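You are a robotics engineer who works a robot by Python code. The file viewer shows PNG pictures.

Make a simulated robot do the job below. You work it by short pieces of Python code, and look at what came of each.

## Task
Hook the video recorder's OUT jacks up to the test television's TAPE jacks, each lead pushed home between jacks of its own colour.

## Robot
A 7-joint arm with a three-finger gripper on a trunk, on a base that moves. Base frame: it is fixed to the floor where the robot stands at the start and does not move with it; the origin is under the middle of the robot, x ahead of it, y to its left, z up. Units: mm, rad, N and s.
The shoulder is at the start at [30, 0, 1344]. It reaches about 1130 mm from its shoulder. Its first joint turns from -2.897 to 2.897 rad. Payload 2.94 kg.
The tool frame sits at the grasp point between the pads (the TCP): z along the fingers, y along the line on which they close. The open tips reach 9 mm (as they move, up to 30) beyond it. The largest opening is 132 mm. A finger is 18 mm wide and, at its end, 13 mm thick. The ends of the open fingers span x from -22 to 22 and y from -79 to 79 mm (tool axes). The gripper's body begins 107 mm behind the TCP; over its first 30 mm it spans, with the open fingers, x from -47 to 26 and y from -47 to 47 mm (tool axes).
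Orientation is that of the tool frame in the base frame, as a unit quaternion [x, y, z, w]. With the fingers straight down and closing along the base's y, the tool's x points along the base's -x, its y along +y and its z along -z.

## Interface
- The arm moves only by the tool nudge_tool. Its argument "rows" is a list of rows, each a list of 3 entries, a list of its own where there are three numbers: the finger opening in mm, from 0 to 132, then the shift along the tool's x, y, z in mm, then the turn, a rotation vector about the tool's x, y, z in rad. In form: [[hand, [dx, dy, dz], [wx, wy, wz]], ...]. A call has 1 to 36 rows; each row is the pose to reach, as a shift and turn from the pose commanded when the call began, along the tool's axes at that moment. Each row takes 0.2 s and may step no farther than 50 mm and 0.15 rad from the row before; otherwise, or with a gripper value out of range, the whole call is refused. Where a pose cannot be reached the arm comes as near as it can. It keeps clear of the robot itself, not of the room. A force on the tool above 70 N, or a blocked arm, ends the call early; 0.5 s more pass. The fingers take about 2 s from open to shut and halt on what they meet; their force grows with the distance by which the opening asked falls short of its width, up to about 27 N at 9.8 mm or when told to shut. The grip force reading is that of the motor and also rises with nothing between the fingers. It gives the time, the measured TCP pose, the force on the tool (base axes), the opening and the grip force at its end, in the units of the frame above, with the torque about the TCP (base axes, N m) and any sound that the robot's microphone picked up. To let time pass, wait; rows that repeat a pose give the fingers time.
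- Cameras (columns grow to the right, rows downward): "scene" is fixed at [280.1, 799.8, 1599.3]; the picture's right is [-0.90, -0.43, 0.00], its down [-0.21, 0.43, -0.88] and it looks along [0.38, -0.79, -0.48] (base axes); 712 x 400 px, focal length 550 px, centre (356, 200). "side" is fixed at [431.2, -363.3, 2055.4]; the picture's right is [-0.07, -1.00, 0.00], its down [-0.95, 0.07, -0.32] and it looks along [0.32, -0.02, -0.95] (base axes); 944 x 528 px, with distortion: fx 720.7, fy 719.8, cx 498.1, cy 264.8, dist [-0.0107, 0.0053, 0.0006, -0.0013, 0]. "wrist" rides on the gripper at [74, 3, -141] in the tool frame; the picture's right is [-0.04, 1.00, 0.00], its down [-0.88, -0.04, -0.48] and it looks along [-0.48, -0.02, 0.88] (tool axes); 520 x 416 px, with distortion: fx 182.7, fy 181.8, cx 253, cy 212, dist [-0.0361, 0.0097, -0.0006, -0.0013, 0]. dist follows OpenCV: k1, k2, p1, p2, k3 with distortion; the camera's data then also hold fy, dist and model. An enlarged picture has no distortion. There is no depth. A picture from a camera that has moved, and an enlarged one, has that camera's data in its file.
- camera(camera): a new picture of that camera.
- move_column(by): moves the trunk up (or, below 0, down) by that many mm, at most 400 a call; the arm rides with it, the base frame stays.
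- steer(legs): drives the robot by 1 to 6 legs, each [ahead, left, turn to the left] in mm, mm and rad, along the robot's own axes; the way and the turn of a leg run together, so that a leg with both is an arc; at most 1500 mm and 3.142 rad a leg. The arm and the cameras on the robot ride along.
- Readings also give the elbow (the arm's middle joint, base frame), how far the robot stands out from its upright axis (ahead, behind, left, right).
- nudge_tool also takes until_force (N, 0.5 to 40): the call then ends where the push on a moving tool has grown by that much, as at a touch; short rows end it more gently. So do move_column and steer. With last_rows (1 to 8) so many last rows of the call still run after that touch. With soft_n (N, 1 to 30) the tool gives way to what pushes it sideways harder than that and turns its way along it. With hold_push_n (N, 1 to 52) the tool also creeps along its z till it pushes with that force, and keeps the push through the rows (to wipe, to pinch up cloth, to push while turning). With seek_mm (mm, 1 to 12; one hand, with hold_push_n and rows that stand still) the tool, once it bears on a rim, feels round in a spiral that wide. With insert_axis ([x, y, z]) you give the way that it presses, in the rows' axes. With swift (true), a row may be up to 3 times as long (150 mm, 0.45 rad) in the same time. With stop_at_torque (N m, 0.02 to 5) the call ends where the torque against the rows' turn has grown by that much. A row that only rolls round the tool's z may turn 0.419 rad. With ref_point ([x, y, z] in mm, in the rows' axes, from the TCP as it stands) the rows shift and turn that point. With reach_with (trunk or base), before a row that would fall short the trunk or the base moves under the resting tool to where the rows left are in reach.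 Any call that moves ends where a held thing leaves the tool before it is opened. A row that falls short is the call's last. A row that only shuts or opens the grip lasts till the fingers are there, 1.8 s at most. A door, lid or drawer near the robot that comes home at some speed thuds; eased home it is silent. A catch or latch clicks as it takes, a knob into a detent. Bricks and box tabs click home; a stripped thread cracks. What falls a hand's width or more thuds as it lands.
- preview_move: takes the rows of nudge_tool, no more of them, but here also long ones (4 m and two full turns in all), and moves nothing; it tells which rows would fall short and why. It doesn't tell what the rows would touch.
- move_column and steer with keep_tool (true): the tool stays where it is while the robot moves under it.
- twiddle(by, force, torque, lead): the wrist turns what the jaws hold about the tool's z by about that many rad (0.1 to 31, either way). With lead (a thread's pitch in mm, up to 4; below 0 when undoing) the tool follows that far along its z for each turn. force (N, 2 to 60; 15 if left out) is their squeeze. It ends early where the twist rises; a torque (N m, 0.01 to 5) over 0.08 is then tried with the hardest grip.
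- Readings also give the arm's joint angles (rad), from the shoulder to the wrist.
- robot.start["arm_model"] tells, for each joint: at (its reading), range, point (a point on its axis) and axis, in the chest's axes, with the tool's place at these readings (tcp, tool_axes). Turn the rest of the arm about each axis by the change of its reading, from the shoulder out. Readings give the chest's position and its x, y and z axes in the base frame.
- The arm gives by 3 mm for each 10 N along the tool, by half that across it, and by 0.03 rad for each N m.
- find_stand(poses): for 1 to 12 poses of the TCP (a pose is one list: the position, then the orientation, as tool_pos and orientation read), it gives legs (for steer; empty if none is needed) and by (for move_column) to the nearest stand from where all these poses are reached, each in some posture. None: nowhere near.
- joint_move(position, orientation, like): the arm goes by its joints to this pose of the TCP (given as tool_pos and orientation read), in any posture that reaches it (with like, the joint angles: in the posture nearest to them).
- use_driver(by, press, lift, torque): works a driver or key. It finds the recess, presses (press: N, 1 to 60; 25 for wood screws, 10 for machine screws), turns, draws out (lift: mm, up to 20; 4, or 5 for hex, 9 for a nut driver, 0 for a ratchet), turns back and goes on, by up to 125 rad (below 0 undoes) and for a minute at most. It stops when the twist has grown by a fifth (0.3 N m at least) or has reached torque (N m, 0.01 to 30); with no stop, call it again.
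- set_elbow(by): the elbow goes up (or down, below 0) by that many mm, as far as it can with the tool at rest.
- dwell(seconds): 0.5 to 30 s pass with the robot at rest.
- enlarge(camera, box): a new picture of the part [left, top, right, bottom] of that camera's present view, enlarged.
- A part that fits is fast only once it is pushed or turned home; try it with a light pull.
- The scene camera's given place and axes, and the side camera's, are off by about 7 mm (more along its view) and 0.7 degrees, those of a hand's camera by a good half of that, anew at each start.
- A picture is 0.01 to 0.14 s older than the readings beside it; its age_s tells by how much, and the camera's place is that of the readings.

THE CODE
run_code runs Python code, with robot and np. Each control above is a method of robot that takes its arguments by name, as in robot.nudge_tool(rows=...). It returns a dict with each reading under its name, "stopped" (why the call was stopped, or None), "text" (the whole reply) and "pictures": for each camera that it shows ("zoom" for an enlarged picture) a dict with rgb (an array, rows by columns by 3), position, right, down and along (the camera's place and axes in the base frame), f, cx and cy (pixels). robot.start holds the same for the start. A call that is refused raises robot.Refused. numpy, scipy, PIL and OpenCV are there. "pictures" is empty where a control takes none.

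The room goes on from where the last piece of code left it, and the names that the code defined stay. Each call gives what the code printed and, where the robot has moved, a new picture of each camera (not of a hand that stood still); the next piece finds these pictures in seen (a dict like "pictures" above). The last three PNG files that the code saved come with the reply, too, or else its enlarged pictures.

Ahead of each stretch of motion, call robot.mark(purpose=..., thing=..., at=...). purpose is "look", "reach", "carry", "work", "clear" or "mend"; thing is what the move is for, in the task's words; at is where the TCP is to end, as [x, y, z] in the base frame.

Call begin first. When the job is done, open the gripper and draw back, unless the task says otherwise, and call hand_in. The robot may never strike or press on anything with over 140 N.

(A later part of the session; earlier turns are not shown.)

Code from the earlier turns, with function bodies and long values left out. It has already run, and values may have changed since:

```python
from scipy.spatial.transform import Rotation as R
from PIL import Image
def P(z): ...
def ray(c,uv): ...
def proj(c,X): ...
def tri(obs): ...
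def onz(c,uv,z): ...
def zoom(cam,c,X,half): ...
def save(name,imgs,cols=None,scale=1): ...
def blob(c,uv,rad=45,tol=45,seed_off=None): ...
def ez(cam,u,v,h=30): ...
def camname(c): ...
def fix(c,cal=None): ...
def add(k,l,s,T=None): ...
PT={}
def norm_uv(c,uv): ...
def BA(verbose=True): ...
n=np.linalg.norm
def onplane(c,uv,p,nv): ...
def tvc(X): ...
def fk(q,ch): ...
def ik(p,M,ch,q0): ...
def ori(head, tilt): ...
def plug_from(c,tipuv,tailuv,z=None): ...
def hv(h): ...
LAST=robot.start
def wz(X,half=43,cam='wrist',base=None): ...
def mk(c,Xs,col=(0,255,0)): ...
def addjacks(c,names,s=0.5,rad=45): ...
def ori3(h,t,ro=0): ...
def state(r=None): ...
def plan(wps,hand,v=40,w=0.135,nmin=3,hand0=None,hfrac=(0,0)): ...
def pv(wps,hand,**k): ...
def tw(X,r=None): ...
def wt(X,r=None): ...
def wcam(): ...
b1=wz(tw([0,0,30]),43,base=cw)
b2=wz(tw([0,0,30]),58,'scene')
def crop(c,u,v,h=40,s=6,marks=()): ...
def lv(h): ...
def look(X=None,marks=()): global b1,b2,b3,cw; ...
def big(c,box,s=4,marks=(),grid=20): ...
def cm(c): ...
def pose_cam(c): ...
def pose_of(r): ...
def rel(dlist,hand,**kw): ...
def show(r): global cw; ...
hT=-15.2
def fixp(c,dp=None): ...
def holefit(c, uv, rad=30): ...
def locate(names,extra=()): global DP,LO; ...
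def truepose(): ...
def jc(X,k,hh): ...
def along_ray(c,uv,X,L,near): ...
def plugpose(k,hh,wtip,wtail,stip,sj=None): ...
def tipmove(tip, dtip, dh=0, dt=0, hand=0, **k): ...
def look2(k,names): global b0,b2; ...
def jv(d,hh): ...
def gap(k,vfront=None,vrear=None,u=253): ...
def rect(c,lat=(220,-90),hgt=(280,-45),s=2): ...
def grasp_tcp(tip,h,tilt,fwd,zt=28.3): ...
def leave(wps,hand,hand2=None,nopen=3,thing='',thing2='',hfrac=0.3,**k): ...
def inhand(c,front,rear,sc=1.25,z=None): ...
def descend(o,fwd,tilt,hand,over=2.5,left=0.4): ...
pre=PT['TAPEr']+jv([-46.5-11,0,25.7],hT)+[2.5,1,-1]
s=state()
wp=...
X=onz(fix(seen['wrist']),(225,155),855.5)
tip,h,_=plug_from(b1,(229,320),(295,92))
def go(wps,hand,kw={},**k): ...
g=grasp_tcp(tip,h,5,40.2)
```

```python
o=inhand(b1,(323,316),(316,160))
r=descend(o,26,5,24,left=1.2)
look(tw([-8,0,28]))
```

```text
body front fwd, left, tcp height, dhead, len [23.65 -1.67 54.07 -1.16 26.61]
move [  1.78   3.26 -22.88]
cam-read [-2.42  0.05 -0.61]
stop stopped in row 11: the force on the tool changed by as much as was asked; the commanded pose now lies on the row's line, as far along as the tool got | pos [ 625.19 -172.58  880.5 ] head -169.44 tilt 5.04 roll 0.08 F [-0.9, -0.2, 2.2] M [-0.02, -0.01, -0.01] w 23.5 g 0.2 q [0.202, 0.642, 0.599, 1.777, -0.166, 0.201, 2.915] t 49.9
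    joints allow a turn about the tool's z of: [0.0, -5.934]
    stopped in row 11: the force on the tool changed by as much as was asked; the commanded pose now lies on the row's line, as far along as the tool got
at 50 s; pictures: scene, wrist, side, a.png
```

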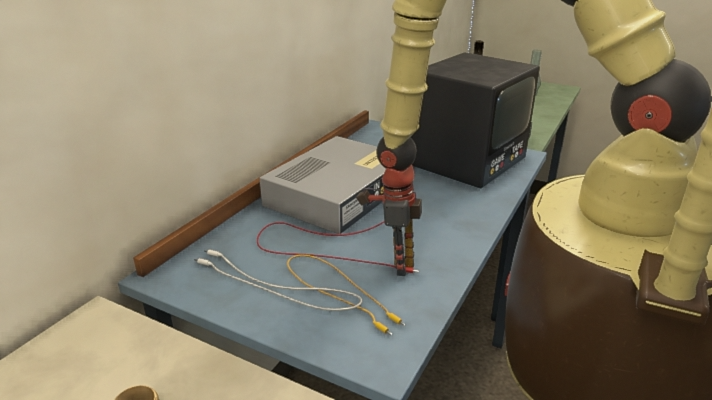

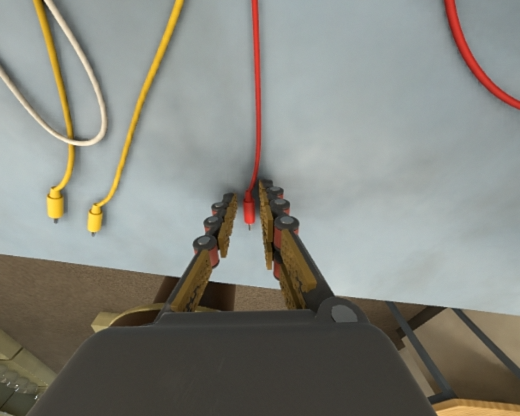

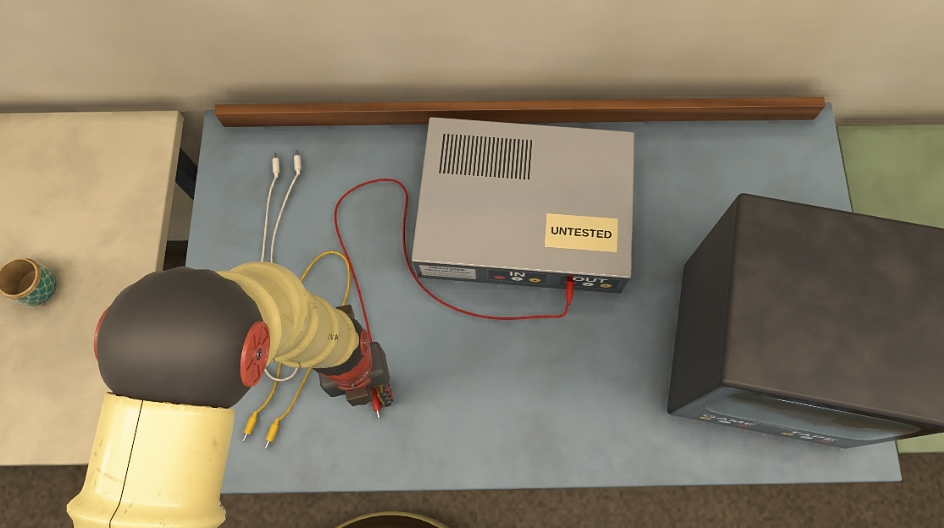

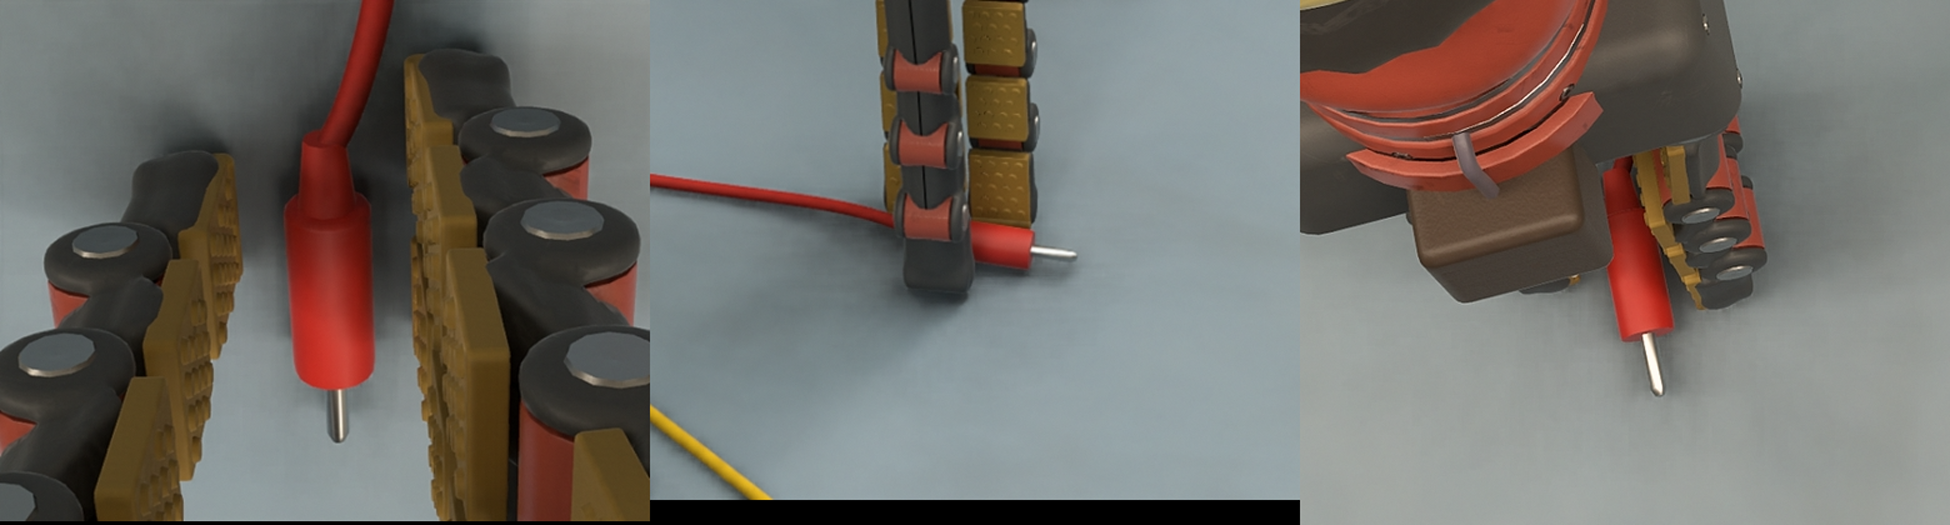

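```python
def shut(o,fwd):
    d=jv([np.clip(o[0]-fwd,-1.5,1.5),np.clip(o[1]-0.4,-1,1),-2.2],state()[3])
    return rel([d*0.2,d*0.45,d*0.8,d,d],0)
o=inhand(b1,(335,390),(327,226),z=LAST['_cam'][0][2]-32+11.9)
r=shut(o,26)
look(tw([-8,0,28]))
def simq(wps,**k):
    rows,S=plan(wps,0,**k); q=np.array(LAST['joint angles']); ch=np.array(LAST['chest position']); out=[]
    for s in S: q,e=ik(s[:3],ori3(*s[3:]),ch,q); out.append(np.r_[s[:5],q,e])
    return np.array(out)
pre=PT['TAPEr']+jv([-41.7-12,0,22.3],hT)+[2.5,1,-1]
s=state()
wp=[[s[0]+3,s[1]-12,915,-165,5],[650,-400,965,-90,3],[470,-620,960,-28,5],[*(pre+jv([-22,25,10],hT)),hT,8],[*pre,hT,9]]
print(simq(wp)); pv(wp,0)
```

```text
body front fwd, left, tcp height, dhead, len [26.54  1.02 29.69 -0.68 26.84]
cam-read [-1.12 -1.48  0.93]
stop None | pos [ 625.14 -173.74  881.16] head -169.40 tilt 5.12 roll 0.14 F [0.3, -0.5, 4.0] M [-0.05, 0.09, 0.02] w 11.6 g 26.6 q [0.202, 0.644, 0.6, 1.773, -0.171, 0.202, 2.922] t 51.6
    joints allow a turn about the tool's z of: [0.0, -5.934]
[[ 626.13 -177.31  893.87 -168.08    5.08    0.22    0.63    0.59    1.78   -0.16    0.23    2.88    0.  ]
 [ 628.41 -187.24  916.09 -164.45    4.99    0.24    0.59    0.56    1.81   -0.16    0.26    2.79    0.  ]
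 [ 632.08 -208.29  928.94 -156.78    4.75    0.27    0.58    0.54    1.82   -0.19    0.27    2.65    0.  ]
 [ 635.43 -229.28  938.47 -149.1     4.48    0.31    0.57    0.52    1.82   -0.21    0.28    2.49    0.  ]
 [ 638.5  -250.35  945.82 -141.43    4.21    0.35    0.58    0.5     1.82   -0.22    0.29    2.33    0.  ]
 [ 641.28 -271.59  951.59 -133.76    3.94    0.39    0.58    0.47    1.82   -0.22    0.3     2.15    0.  ]
 [ 643.75 -293.08  956.1  -126.08    3.69    0.43    0.59    0.45    1.82   -0.21    0.31    1.97    0.  ]
 [ 645.9  -314.88  959.57 -118.4     3.46    0.47    0.6     0.43    1.81   -0.19    0.31    1.78    0.  ]
 [ 647.67 -337.09  962.13 -110.73    3.27    0.51    0.62    0.41    1.79   -0.18    0.32    1.59    0.  ]
 [ 649.01 -359.81  963.86 -103.05    3.12    0.55    0.64    0.39    1.77   -0.16    0.33    1.4     0.  ]
 [ 649.82 -383.17  964.8   -95.37    3.02    0.58    0.66    0.37    1.75   -0.14    0.35    1.21    0.  ]
 [ 649.41 -407.2   964.99  -87.69    3.      0.62    0.68    0.35    1.72   -0.12    0.36    1.02    0.  ]
 [ 640.67 -429.78  964.88  -80.01    3.07    0.67    0.69    0.34    1.71   -0.1     0.36    0.82    0.  ]
 [ 624.61 -451.33  964.65  -72.34    3.19    0.72    0.69    0.34    1.72   -0.08    0.35    0.62    0.  ]
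 [ 603.55 -472.79  964.31  -64.66    3.36    0.78    0.69    0.34    1.73   -0.06    0.34    0.41    0.  ]
 [ 578.86 -494.98  963.86  -56.98    3.58    0.84    0.69    0.34    1.73   -0.03    0.32    0.19    0.  ]
 [ 551.46 -518.85  963.27  -49.31    3.84    0.91    0.69    0.34    1.73    0.01    0.32   -0.06    0.  ]
 [ 522.59 -545.5   962.52  -41.75    4.15    0.99    0.69    0.35    1.72    0.06    0.32   -0.31    0.  ]
 [ 495.84 -574.8   961.59  -34.95    4.49    1.06    0.71    0.34    1.69    0.1     0.34   -0.54    0.  ]
 [ 474.64 -608.25  960.43  -29.37    4.87    1.12    0.74    0.33    1.63    0.13    0.38   -0.73    0.  ]
 [ 462.   -645.8   958.34  -25.49    5.27    1.17    0.79    0.3     1.55    0.14    0.43   -0.86    0.  ]
 [ 451.66 -683.89  954.01  -22.28    5.67    1.22    0.85    0.27    1.46    0.15    0.49   -0.96    0.  ]
 [ 442.91 -722.17  948.13  -19.59    6.1     1.25    0.93    0.24    1.36    0.16    0.56   -1.04    0.  ]
 [ 435.83 -760.6   941.1   -17.43    6.59    1.28    1.02    0.2     1.24    0.16    0.63   -1.1     0.  ]
 [ 430.78 -799.16  933.08  -15.9     7.18    1.31    1.12    0.15    1.11    0.16    0.7    -1.15    0.  ]
 [ 428.49 -837.77  924.13  -15.21    7.91    1.33    1.24    0.09    0.95    0.17    0.8    -1.17    0.  ]
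 [ 436.22 -861.45  916.94  -15.2     8.6     1.33    1.34    0.04    0.83    0.17    0.86   -1.17    0.  ]
 [ 443.14 -872.04  913.06  -15.2     9.      1.32    1.4     0.01    0.76    0.17    0.9    -1.16    0.  ]]
28 every row is in reach
at 52 s; pictures: scene, wrist, side, a.png
```

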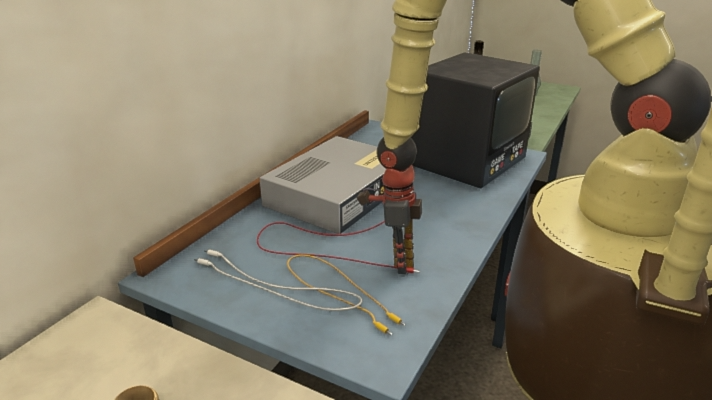

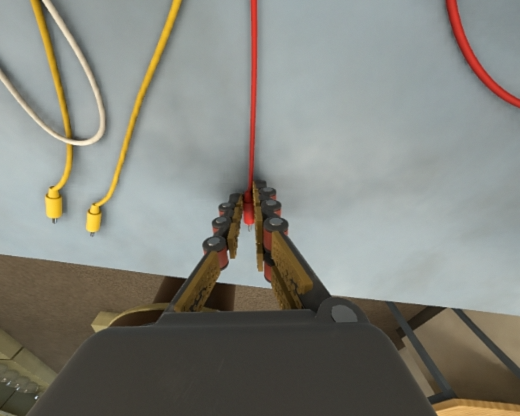

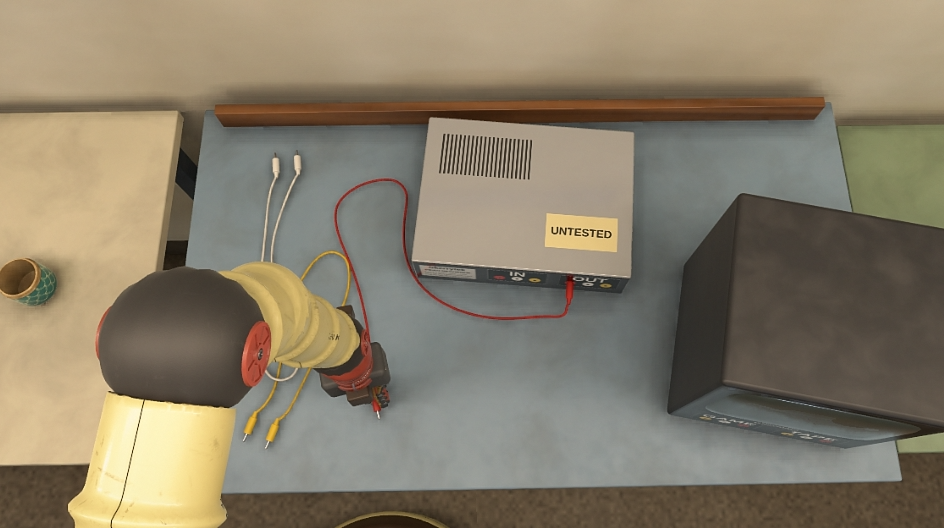

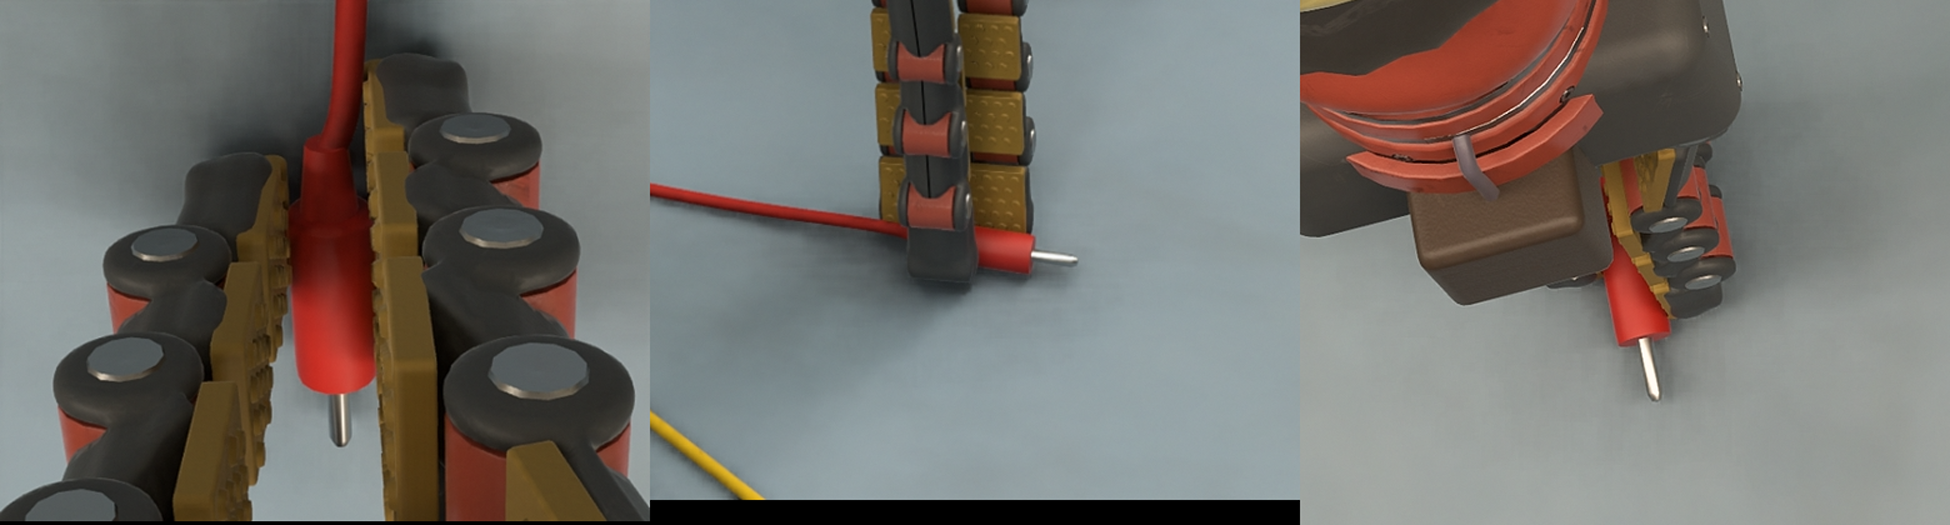

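```python
def inhand_axis(c,tipuv,tailuv,drop):
    p,M=LAST['_cam']; A=M.T@(onz(fix(c),tipuv,p[2]-drop)-p); B=M.T@(onz(fix(c),tailuv,p[2]-drop)-p); print('tip',A,'tail',B,'L',n(A-B)); return A+(A-B)/n(A-B)*1.6
TIP=inhand_axis(b1,(271.5,348.5),(262,113),25.2)
robot.mark(purpose='carry',thing='red lead, to the television TAPE red jack',at=[float(x) for x in pre+hv(hT)*12])
r=go(wp,0)
if not r['stopped']: look2('TAPEr',['TAPEr','TAPEy','GAMEr','GAMEw','GAMEy'])
```

```text
tip [-36.62  -0.05  28.61] tail [12.25  0.93 24.2 ] L 49.07978940560695
cam-read [-0.75 -0.51  0.31]
stop None | pos [ 444.53 -870.06  905.46] head -15.05 tilt 9.09 roll 0.22 F [-0.2, 0.6, -0.8] M [-0.02, 0.02, 0.01] w 12.0 g 27.3 q [1.316, 1.333, 0.093, 0.777, 0.185, 0.866, -1.171] t 58.4
    joints allow a turn about the tool's z of: [4.014, -1.745]
dp [-0.04 -0.01  0.1 ] [-2.55  0.2   2.01] res [-0.27  0.14  0.31 -0.16 -0.04  0.   -0.14  0.05  0.12 -0.06] sd [0.34 0.21 0.4 ]
true TCP [ 441.6  -870.12  907.63] tip (if unmoved) rel jack [-11.27   3.3   -6.5 ]
at 58 s; pictures: scene, wrist, side, b.png
```

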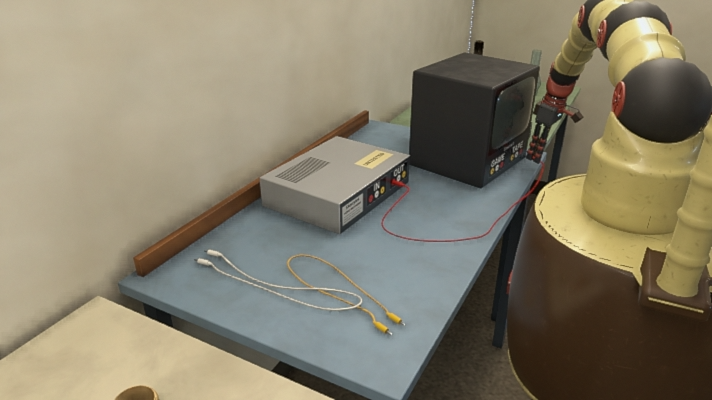

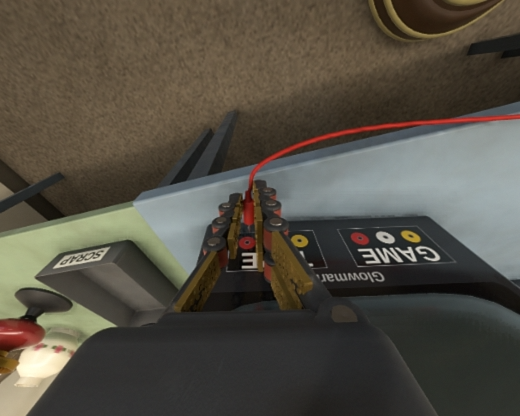

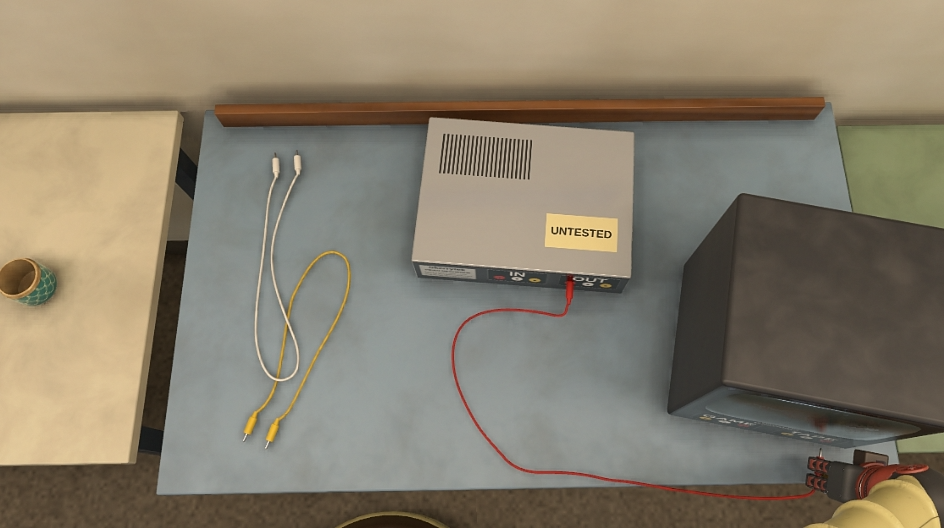

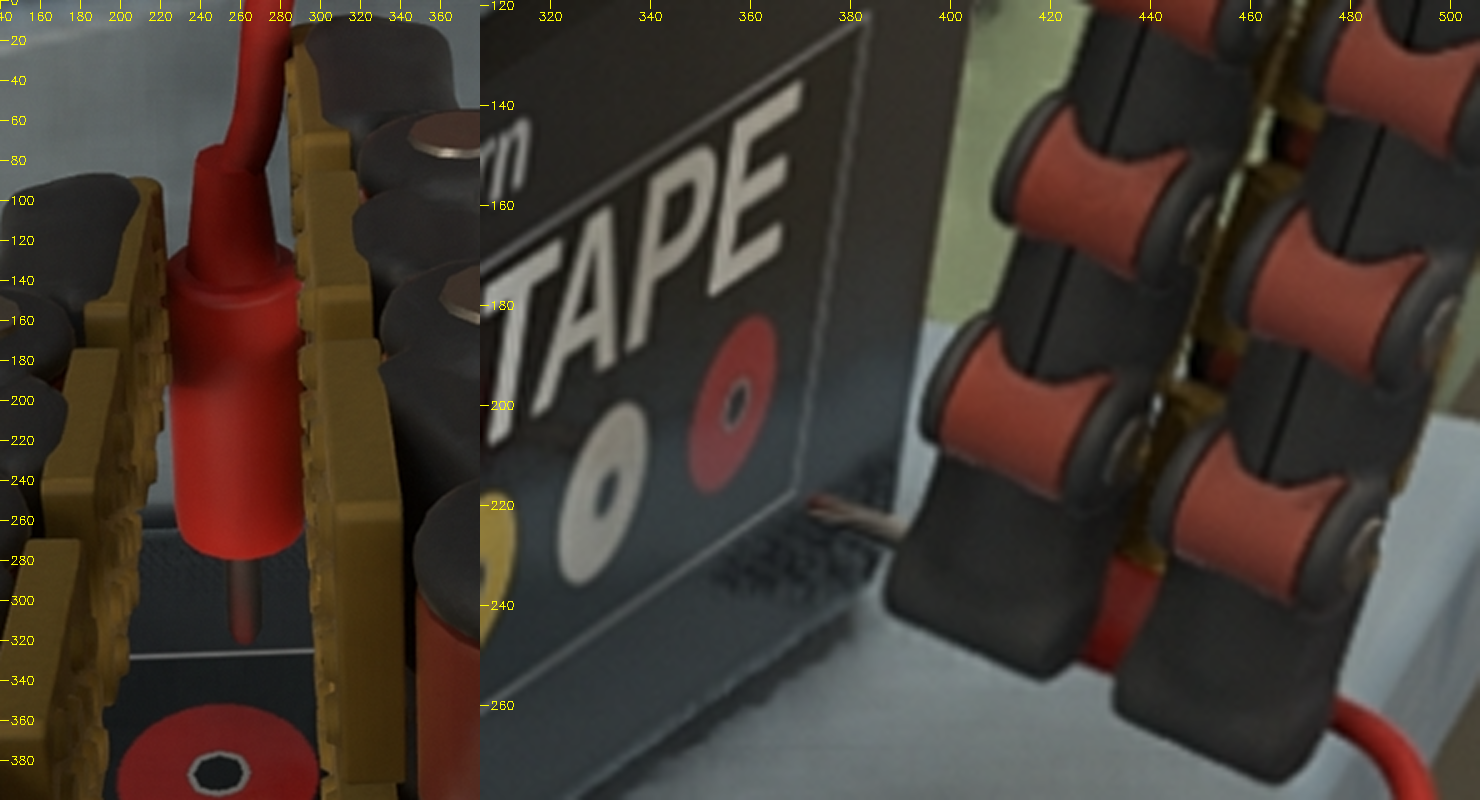

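```python
tip,a=plugpose('TAPEr',hT,(262.5,313.5),(255,80),(374,220.3),('TAPEr',(357.3,200)))
p,M=truepose(); tip=(tip+p+M@TIP)/2
d=PT['TAPEr']-hv(hT)*2-tip
r=rel([d*0.2,d*0.55,d*0.85,d],0)
look2('TAPEr',['TAPEy','GAMEr','GAMEw','GAMEy'])
```

```text
off [-1.08 -0.01] err [0.1 0.1] tip rel jack (fwd,left,up) [-10.38   3.02  -7.09] head -1.27 pitch 4.33 tip in tool [-38.99  -0.37  29.48]
cam-read [-1.24 -0.86  1.19]
stop None | pos [ 452.38 -876.23  913.3 ] head -15.06 tilt 9.11 roll 0.15 F [-0.1, 0.7, -0.3] M [-0.04, -0.02, -0.04] w 12.0 g 26.6 q [1.307, 1.356, 0.072, 0.742, 0.18, 0.897, -1.155] t 59.9
    joints allow a turn about the tool's z of: [4.014, -1.745]
dp [ 0.13 -0.03  0.1 ] [-2.49  0.62  1.01] res [-0.05  0.   -0.04 -0.09 -0.14 -0.03  0.23  0.08] sd [0.58 0.2  0.63]
true TCP [ 449.27 -876.04  914.9 ] tip (if unmoved) rel jack [-2.31 -0.41  0.79]
at 60 s; pictures: scene, wrist, side, b.png
```

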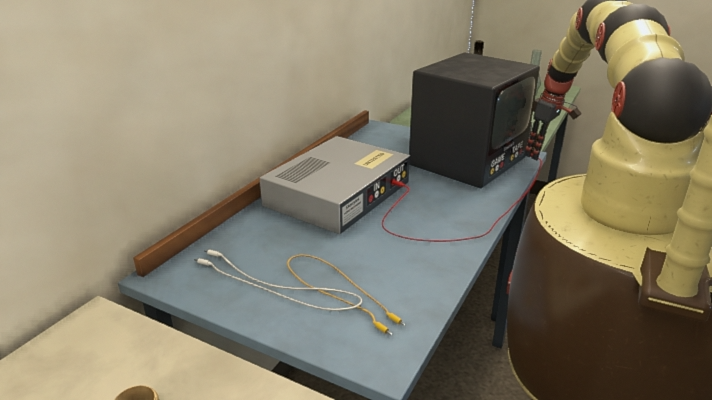

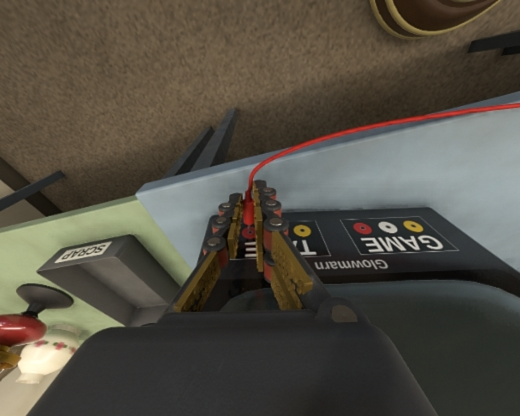

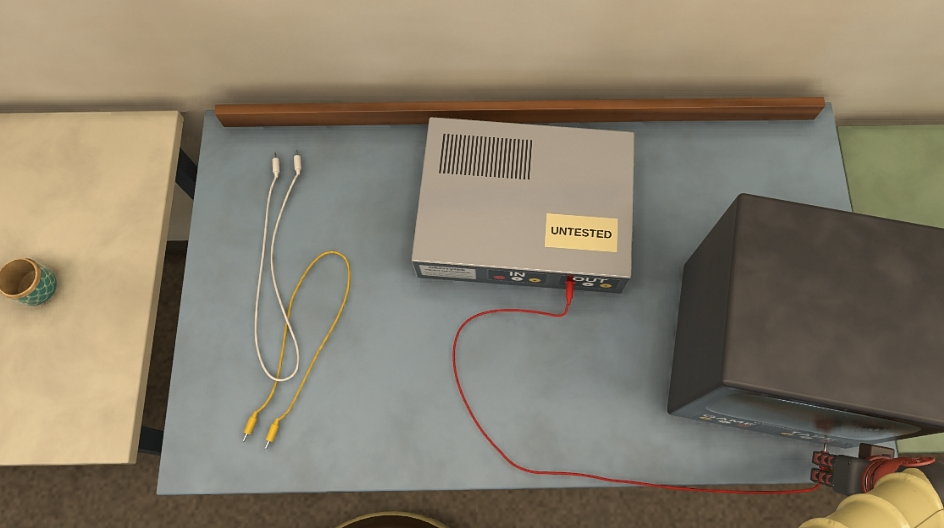

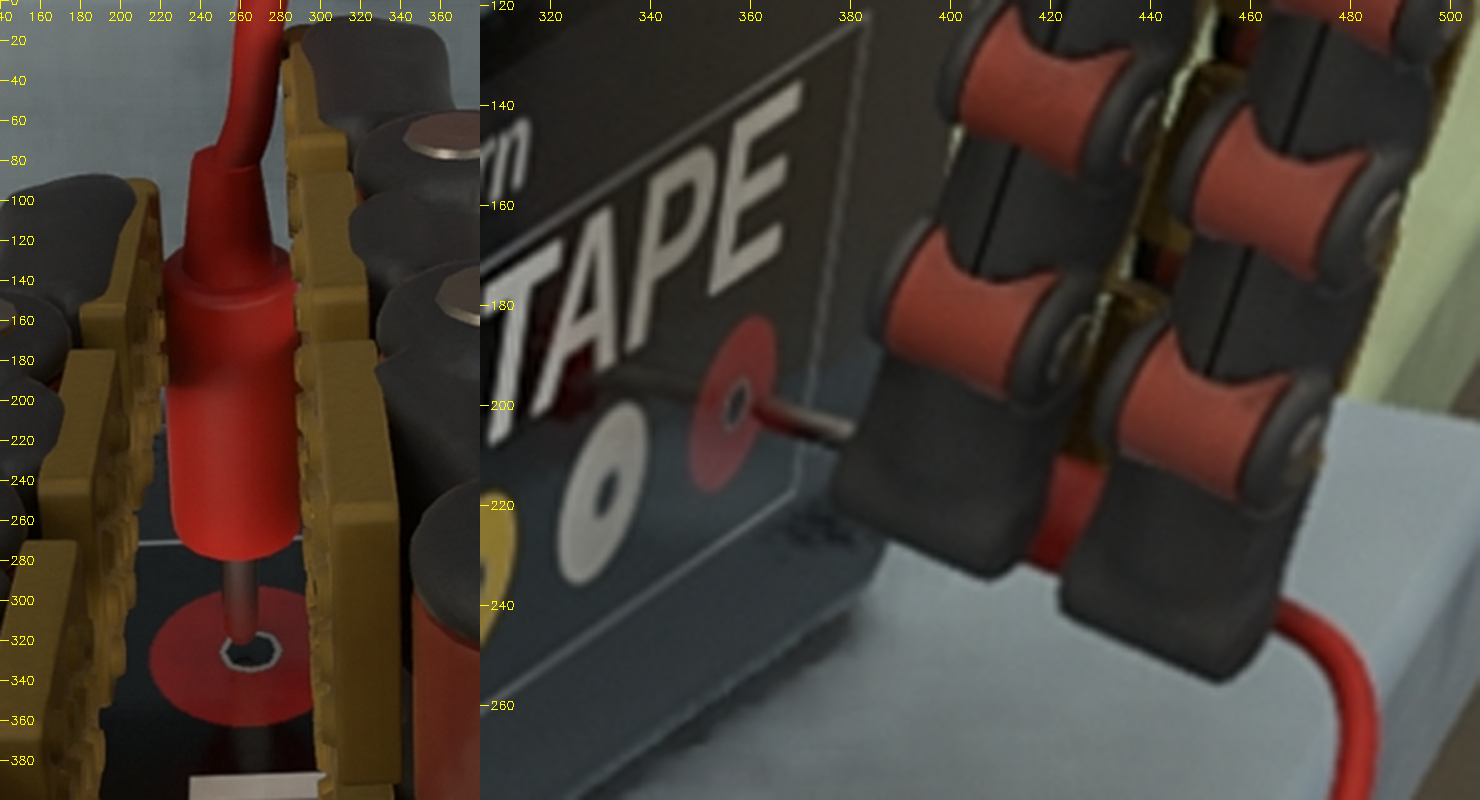

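```python
tip,a=plugpose('TAPEr',hT,(260.5,314),(252.5,81),(362.8,200.8),('TAPEr',(357.3,200)))
TIP=np.array([-38.8,-0.3,29.3])
robot.mark(purpose='work',thing='red lead, push home in the television TAPE red jack',at=[float(x) for x in state()[:3]+hv(hT)*15])
r=rel([jv([x,0.6,-0.4+0.03*x],hT) for x in (1,2.5,4.5,6.5,8.5,10,11)],0,until_force=8)
look2('TAPEr',['TAPEy','GAMEr','GAMEw','GAMEy'])
```

```text
off [-1.08 -0.01] err [0.15 0.15] tip rel jack (fwd,left,up) [-1.26 -0.73  0.1 ] head -1.20 pitch 4.39 tip in tool [-39.14  -0.41  29.6 ]
cam-read [-0.67 -2.26  0.24]
stop None | pos [ 461.57 -878.23  913.72] head -15.04 tilt 9.00 roll 0.24 F [-4.8, 3.0, 1.8] M [0.01, -0.03, 0.01] w 12.0 g 26.9 q [1.297, 1.382, 0.058, 0.707, 0.173, 0.922, -1.138] t 61.8
    joints allow a turn about the tool's z of: [4.014, -1.745]
dp [ 0.14 -0.03  0.13] [-3.54  1.67  1.14] res [-0.1  -0.05  0.02 -0.03 -0.06  0.    0.16  0.02] sd [0.56 0.18 0.63]
true TCP [ 457.7  -877.7   914.97] tip (if unmoved) rel jack [6.89 0.08 0.35]
at 62 s; pictures: scene, wrist, side, b.png
```

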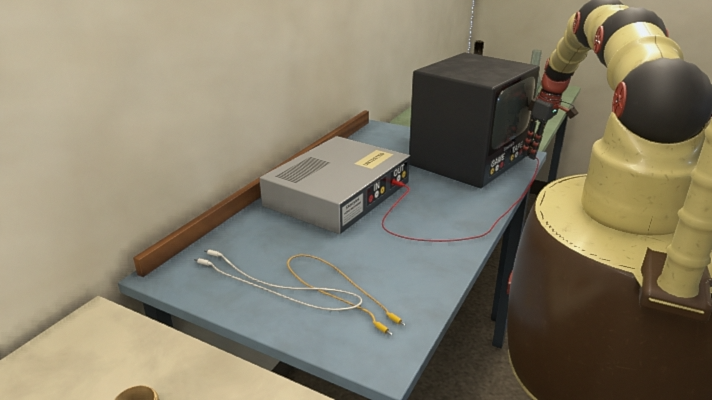

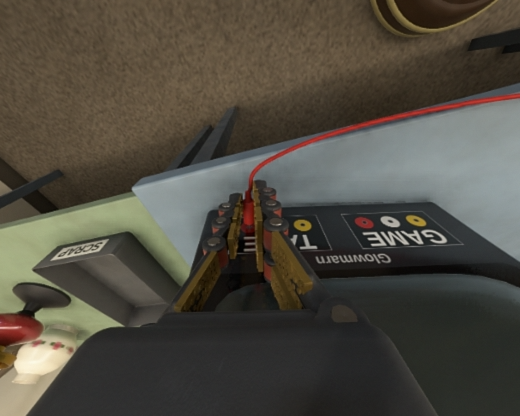

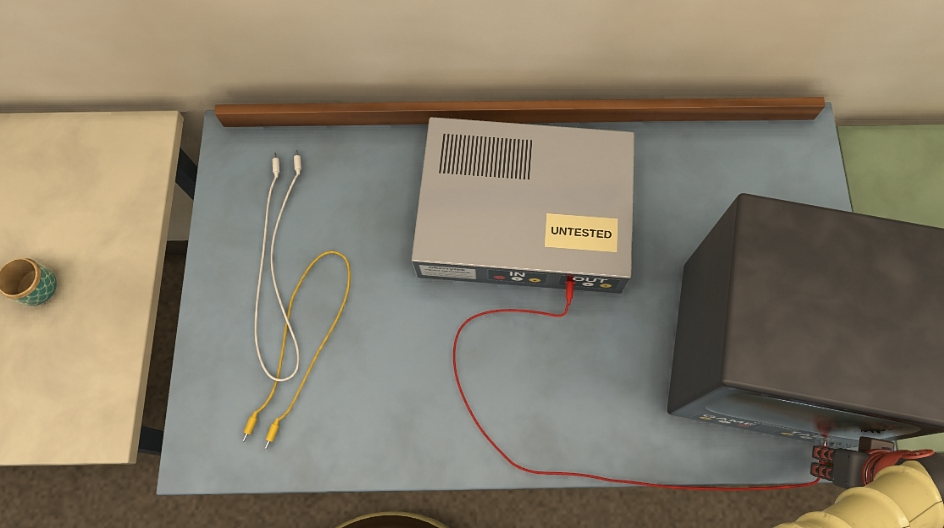

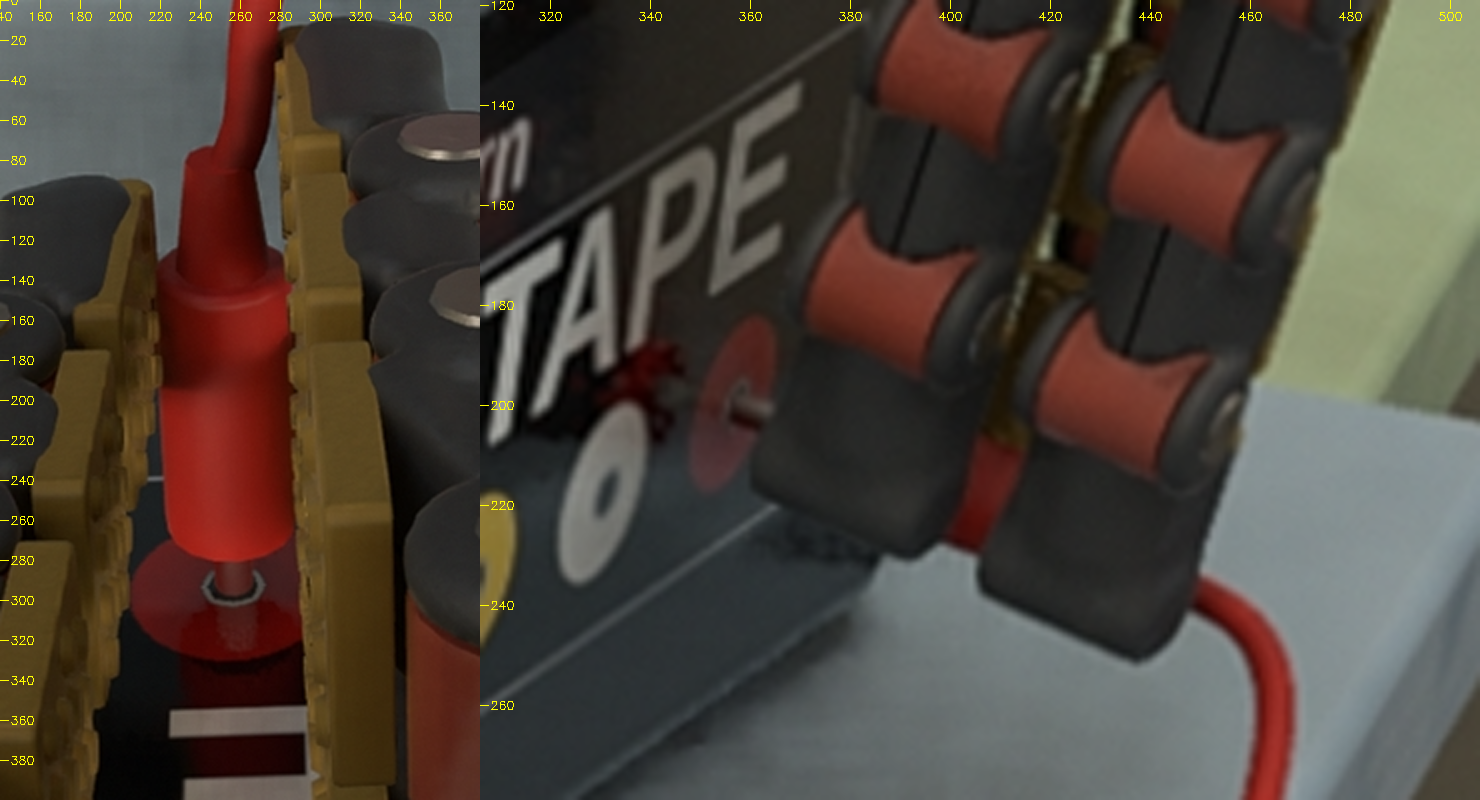

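```python
def push(steps,hh,ref=(-6.5,0,26),**kw):
    # steps: (forward, left, up, extra lean in degrees), for the pinch point
    p,M=pose_of(LAST); s=state(); rows=[]
    for f,l,u,t in steps:
        Rr=ori3(*s[3:]).T@ori3(s[3],s[4]+t,s[5]); rf=np.array(ref,float)
        rows.append([0.,[float(x) for x in M.T@jv([f,l,u],hh)+rf-Rr@rf],[float(x) for x in R.from_matrix(Rr).as_rotvec()]])
    return show(robot.nudge_tool(rows=rows,**kw))
r=push([(0.5,0,0,0.6),(1.2,0,0.1,1.5),(2,0,0.2,2.4),(2.5,0,0.3,3)],hT,until_force=12)
look2('TAPEr',['TAPEy','GAMEr','GAMEw','GAMEy'])
```

```text
cam-read [-1.88 -0.15  0.25]
stop None | pos [ 460.56 -878.48  912.83] head -14.90 tilt 11.62 roll 0.57 F [-9.7, 4.5, 0.0] M [0.11, 0.27, 0.0] w 12.0 g 26.9 q [1.309, 1.367, 0.073, 0.728, 0.23, 0.89, -1.192] t 63.0
    joints allow a turn about the tool's z of: [4.189, -1.745]
dp [-0.01  0.01  0.13] [-2.22  0.76 -0.09] res [-0.06  0.03  0.03  0.09 -0.   -0.24  0.04  0.07] sd [0.59 0.18 0.61]
true TCP [ 457.41 -877.79  912.87] tip (if unmoved) rel jack [7.62 0.14 0.2 ]
at 63 s; pictures: scene, wrist, side, b.png
```

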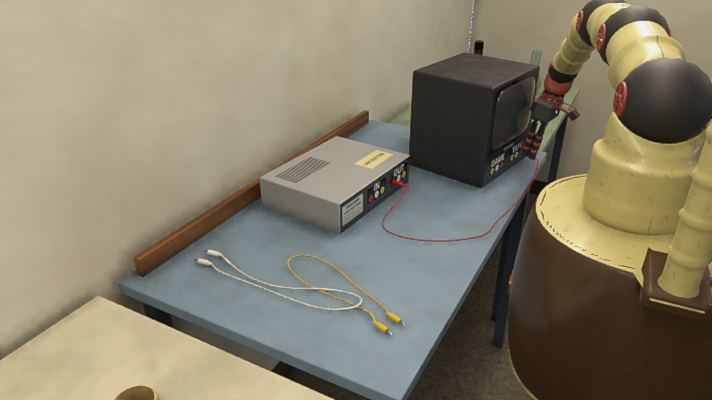

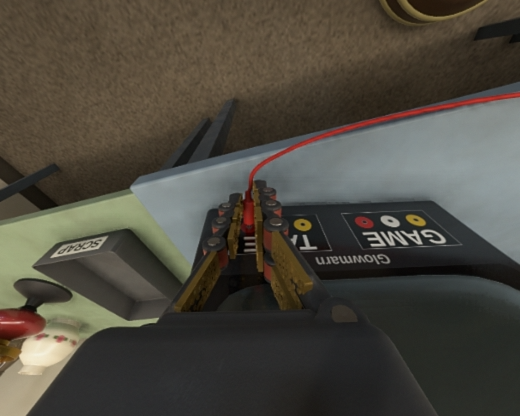

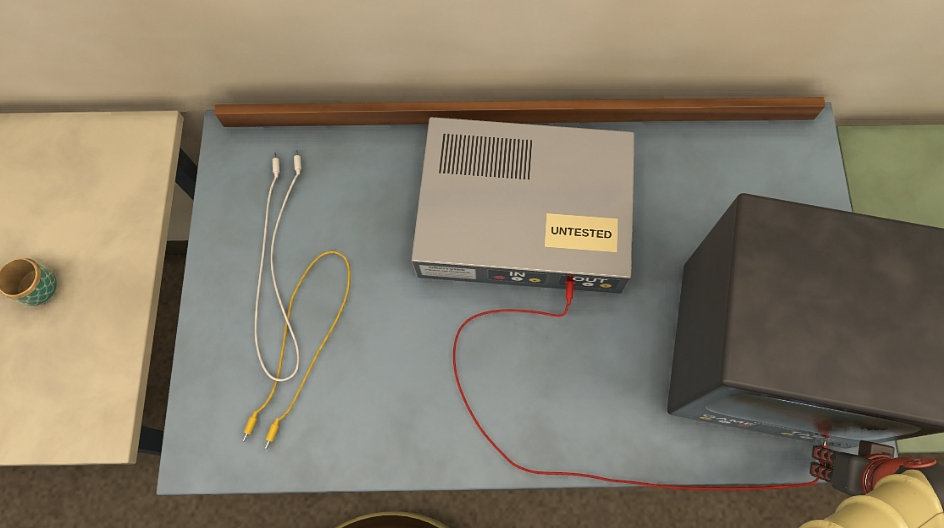

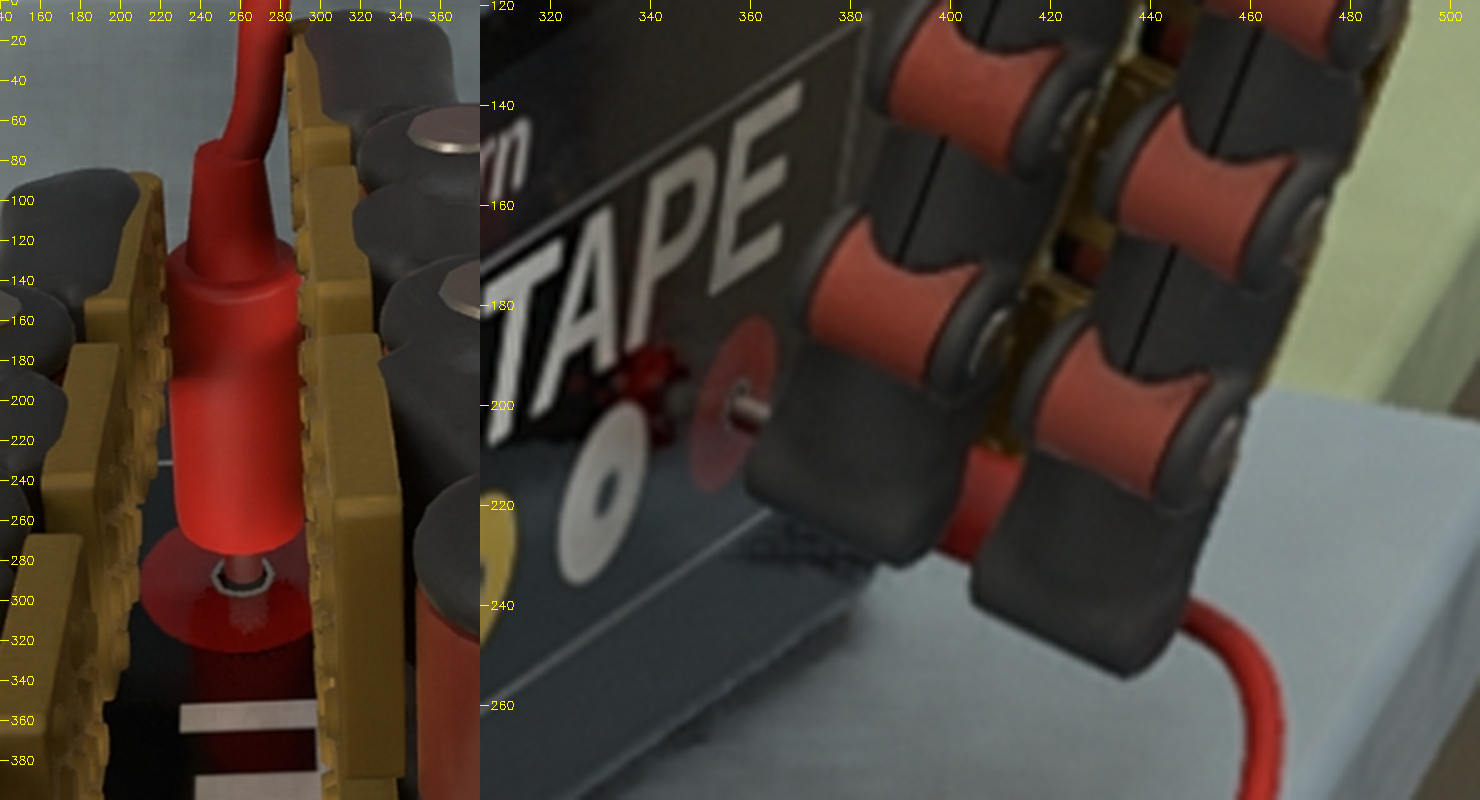

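```python
r=push([(x,0.3,x*0.1,0) for x in (1.5,3,4.5,6,7.5,9,10,11)],hT,until_force=14)
look2('TAPEr',['TAPEy','GAMEr','GAMEw','GAMEy'])
```

```text
cam-read [-1.45 -1.29  0.69]
stop None | pos [ 463.08 -879.54  912.95] head -14.63 tilt 10.91 roll 0.83 F [-21.8, 7.4, 0.7] M [0.16, 0.51, 0.05] w 12.0 g 26.6 q [1.302, 1.396, 0.056, 0.691, 0.213, 0.923, -1.171] t 65.0
    joints allow a turn about the tool's z of: [4.189, -1.745]
dp [ 0.14 -0.03  0.04] [-2.67  1.36  0.41] res [-0.05 -0.05 -0.02 -0.1  -0.05 -0.09  0.13  0.19] sd [0.58 0.17 0.62]
true TCP [ 459.68 -878.82  913.7 ] tip (if unmoved) rel jack [ 9.84 -0.13  0.53]
at 65 s; pictures: scene, wrist, side, b.png
```

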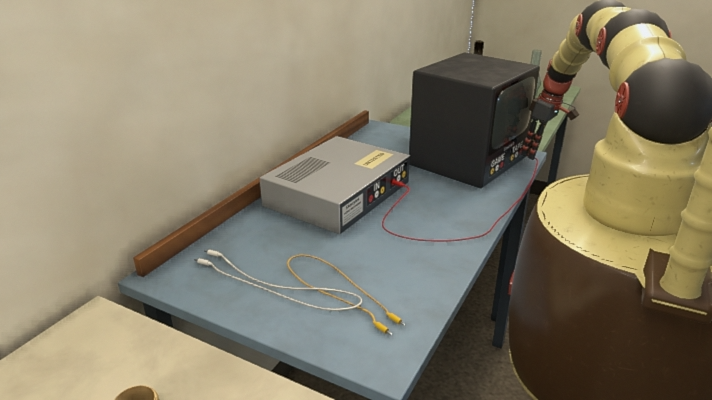

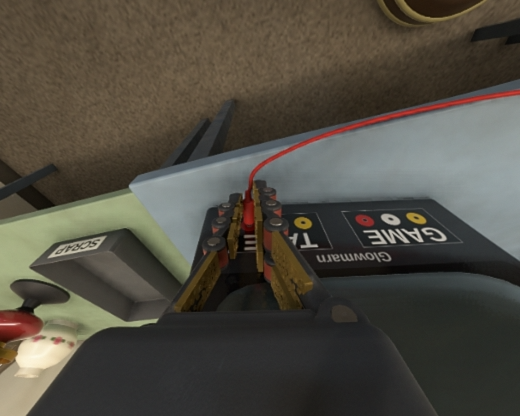

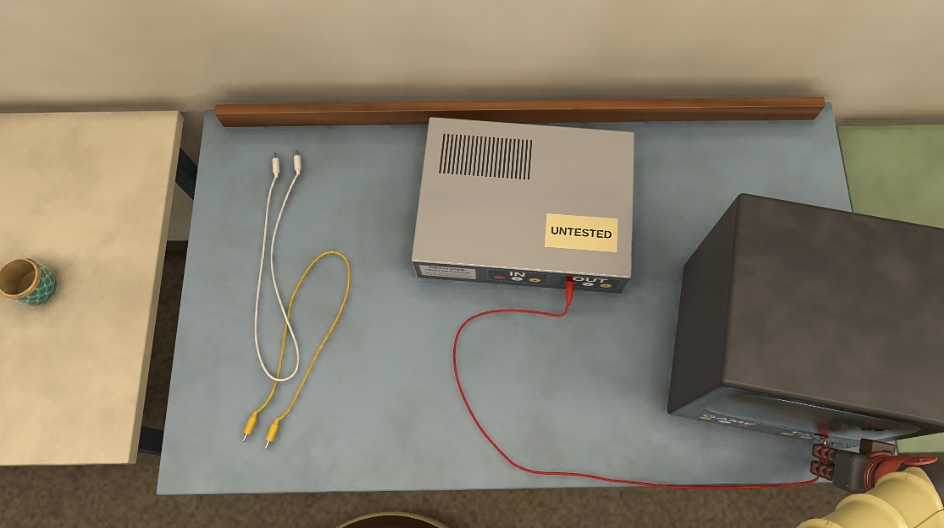

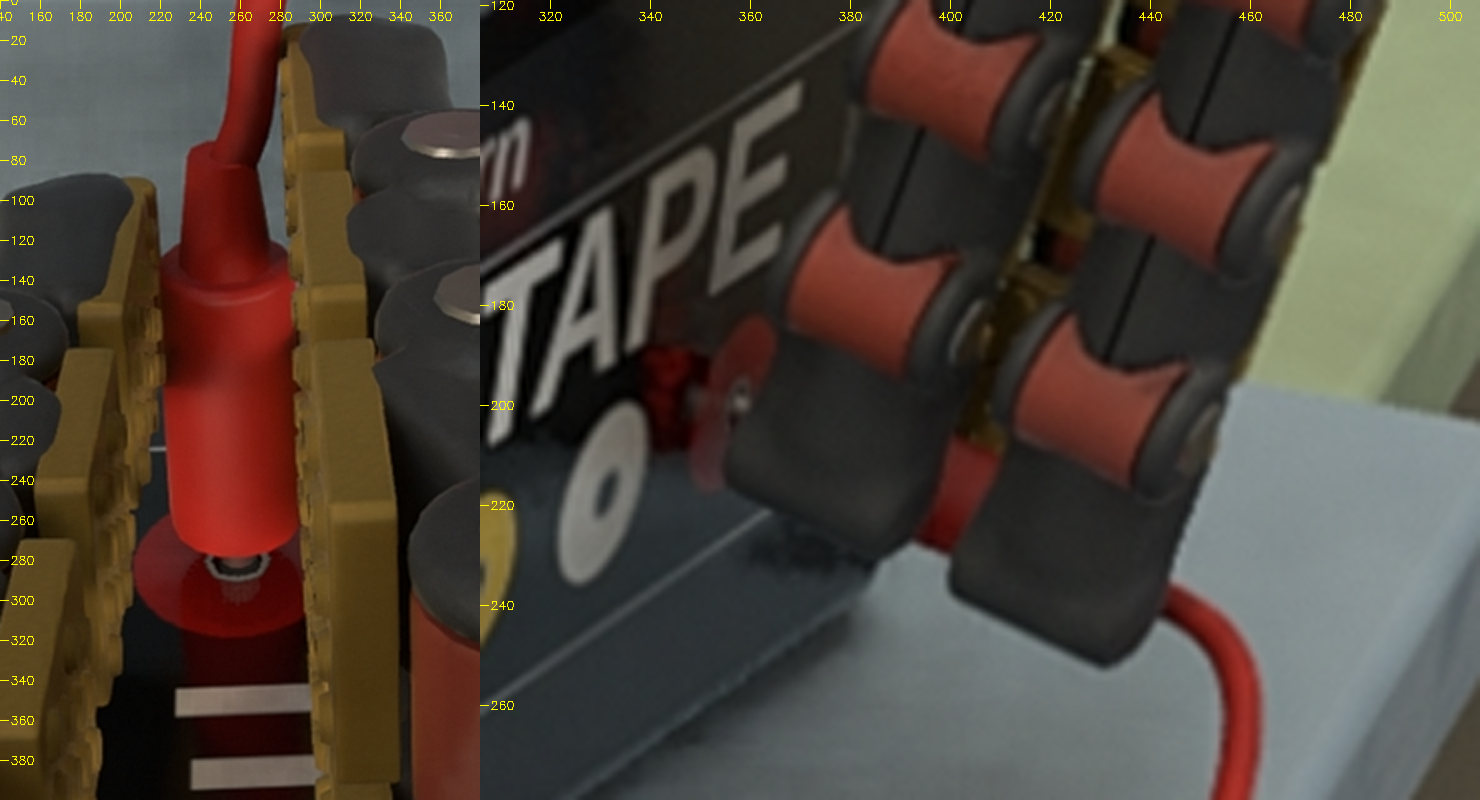

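```python
r=push([(x,0,x*0.05,min(0.7,x*0.15)) for x in (1.5,3,4.5,6,7.5,9,10)],hT,until_force=10)
look2('TAPEr',['TAPEy','GAMEr','GAMEw','GAMEy'])
```

```text
cam-read [-1.33 -1.99  1.  ]
stop stopped in row 7: the force on the tool changed by as much as was asked; the commanded pose now lies on the row's line, as far along as the tool got | pos [ 476.13 -884.7   914.6 ] head -14.91 tilt 12.04 roll 0.32 F [-2.5, -1.9, 2.0] M [-0.06, 0.02, 0.0] w 11.7 g 27.2 q [1.299, 1.396, 0.054, 0.686, 0.234, 0.911, -1.176] t 67.0
    joints allow a turn about the tool's z of: [4.189, -1.745]
    heard: snap
    stopped in row 7: the force on the tool changed by as much as was asked; the commanded pose now lies on the row's line, as far along as the tool got
TAPEy not seen
GAMEr not seen
GAMEw not seen
GAMEy not seen
Traceback (most recent call last):
  File "code50", line 3, in <module>
    look2('TAPEr',['TAPEy','GAMEr','GAMEw','GAMEy'])
    ~~~~~^^^^^^^^^^^^^^^^^^^^^^^^^^^^^^^^^^^^^^^^^^^
  File "code29", line 5, in look2
    locate(names); b0=wz(tw([-15,0,30]),43,base=cw); b2=wz(PT[k],58,'scene')
    ~~~~~~^^^^^^^
  File "code26", line 32, in locate
    s=least_squares(f,np.zeros(6),x_scale=[.004]*3+[2]*3); DP=s.x
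  File "code26", line 31, in f
    def f(dp): return np.r_[np.concatenate([(proj(fixp(c,dp),X)-uv)/0.7 for X,c,uv in LO]),dp/[.004,.004,.004,2,2,2]]
                            ~~~~~~~~~~~~~~^^^^^^^^^^^^^^^^^^^^^^^^^^^^^^^^^^^^^^^^^^^^^^^^
ValueError: need at least one array to concatenate
at 67 s; pictures: scene, wrist, side, 254_zoom.png, 255_zoom.png, 256_zoom.png
```

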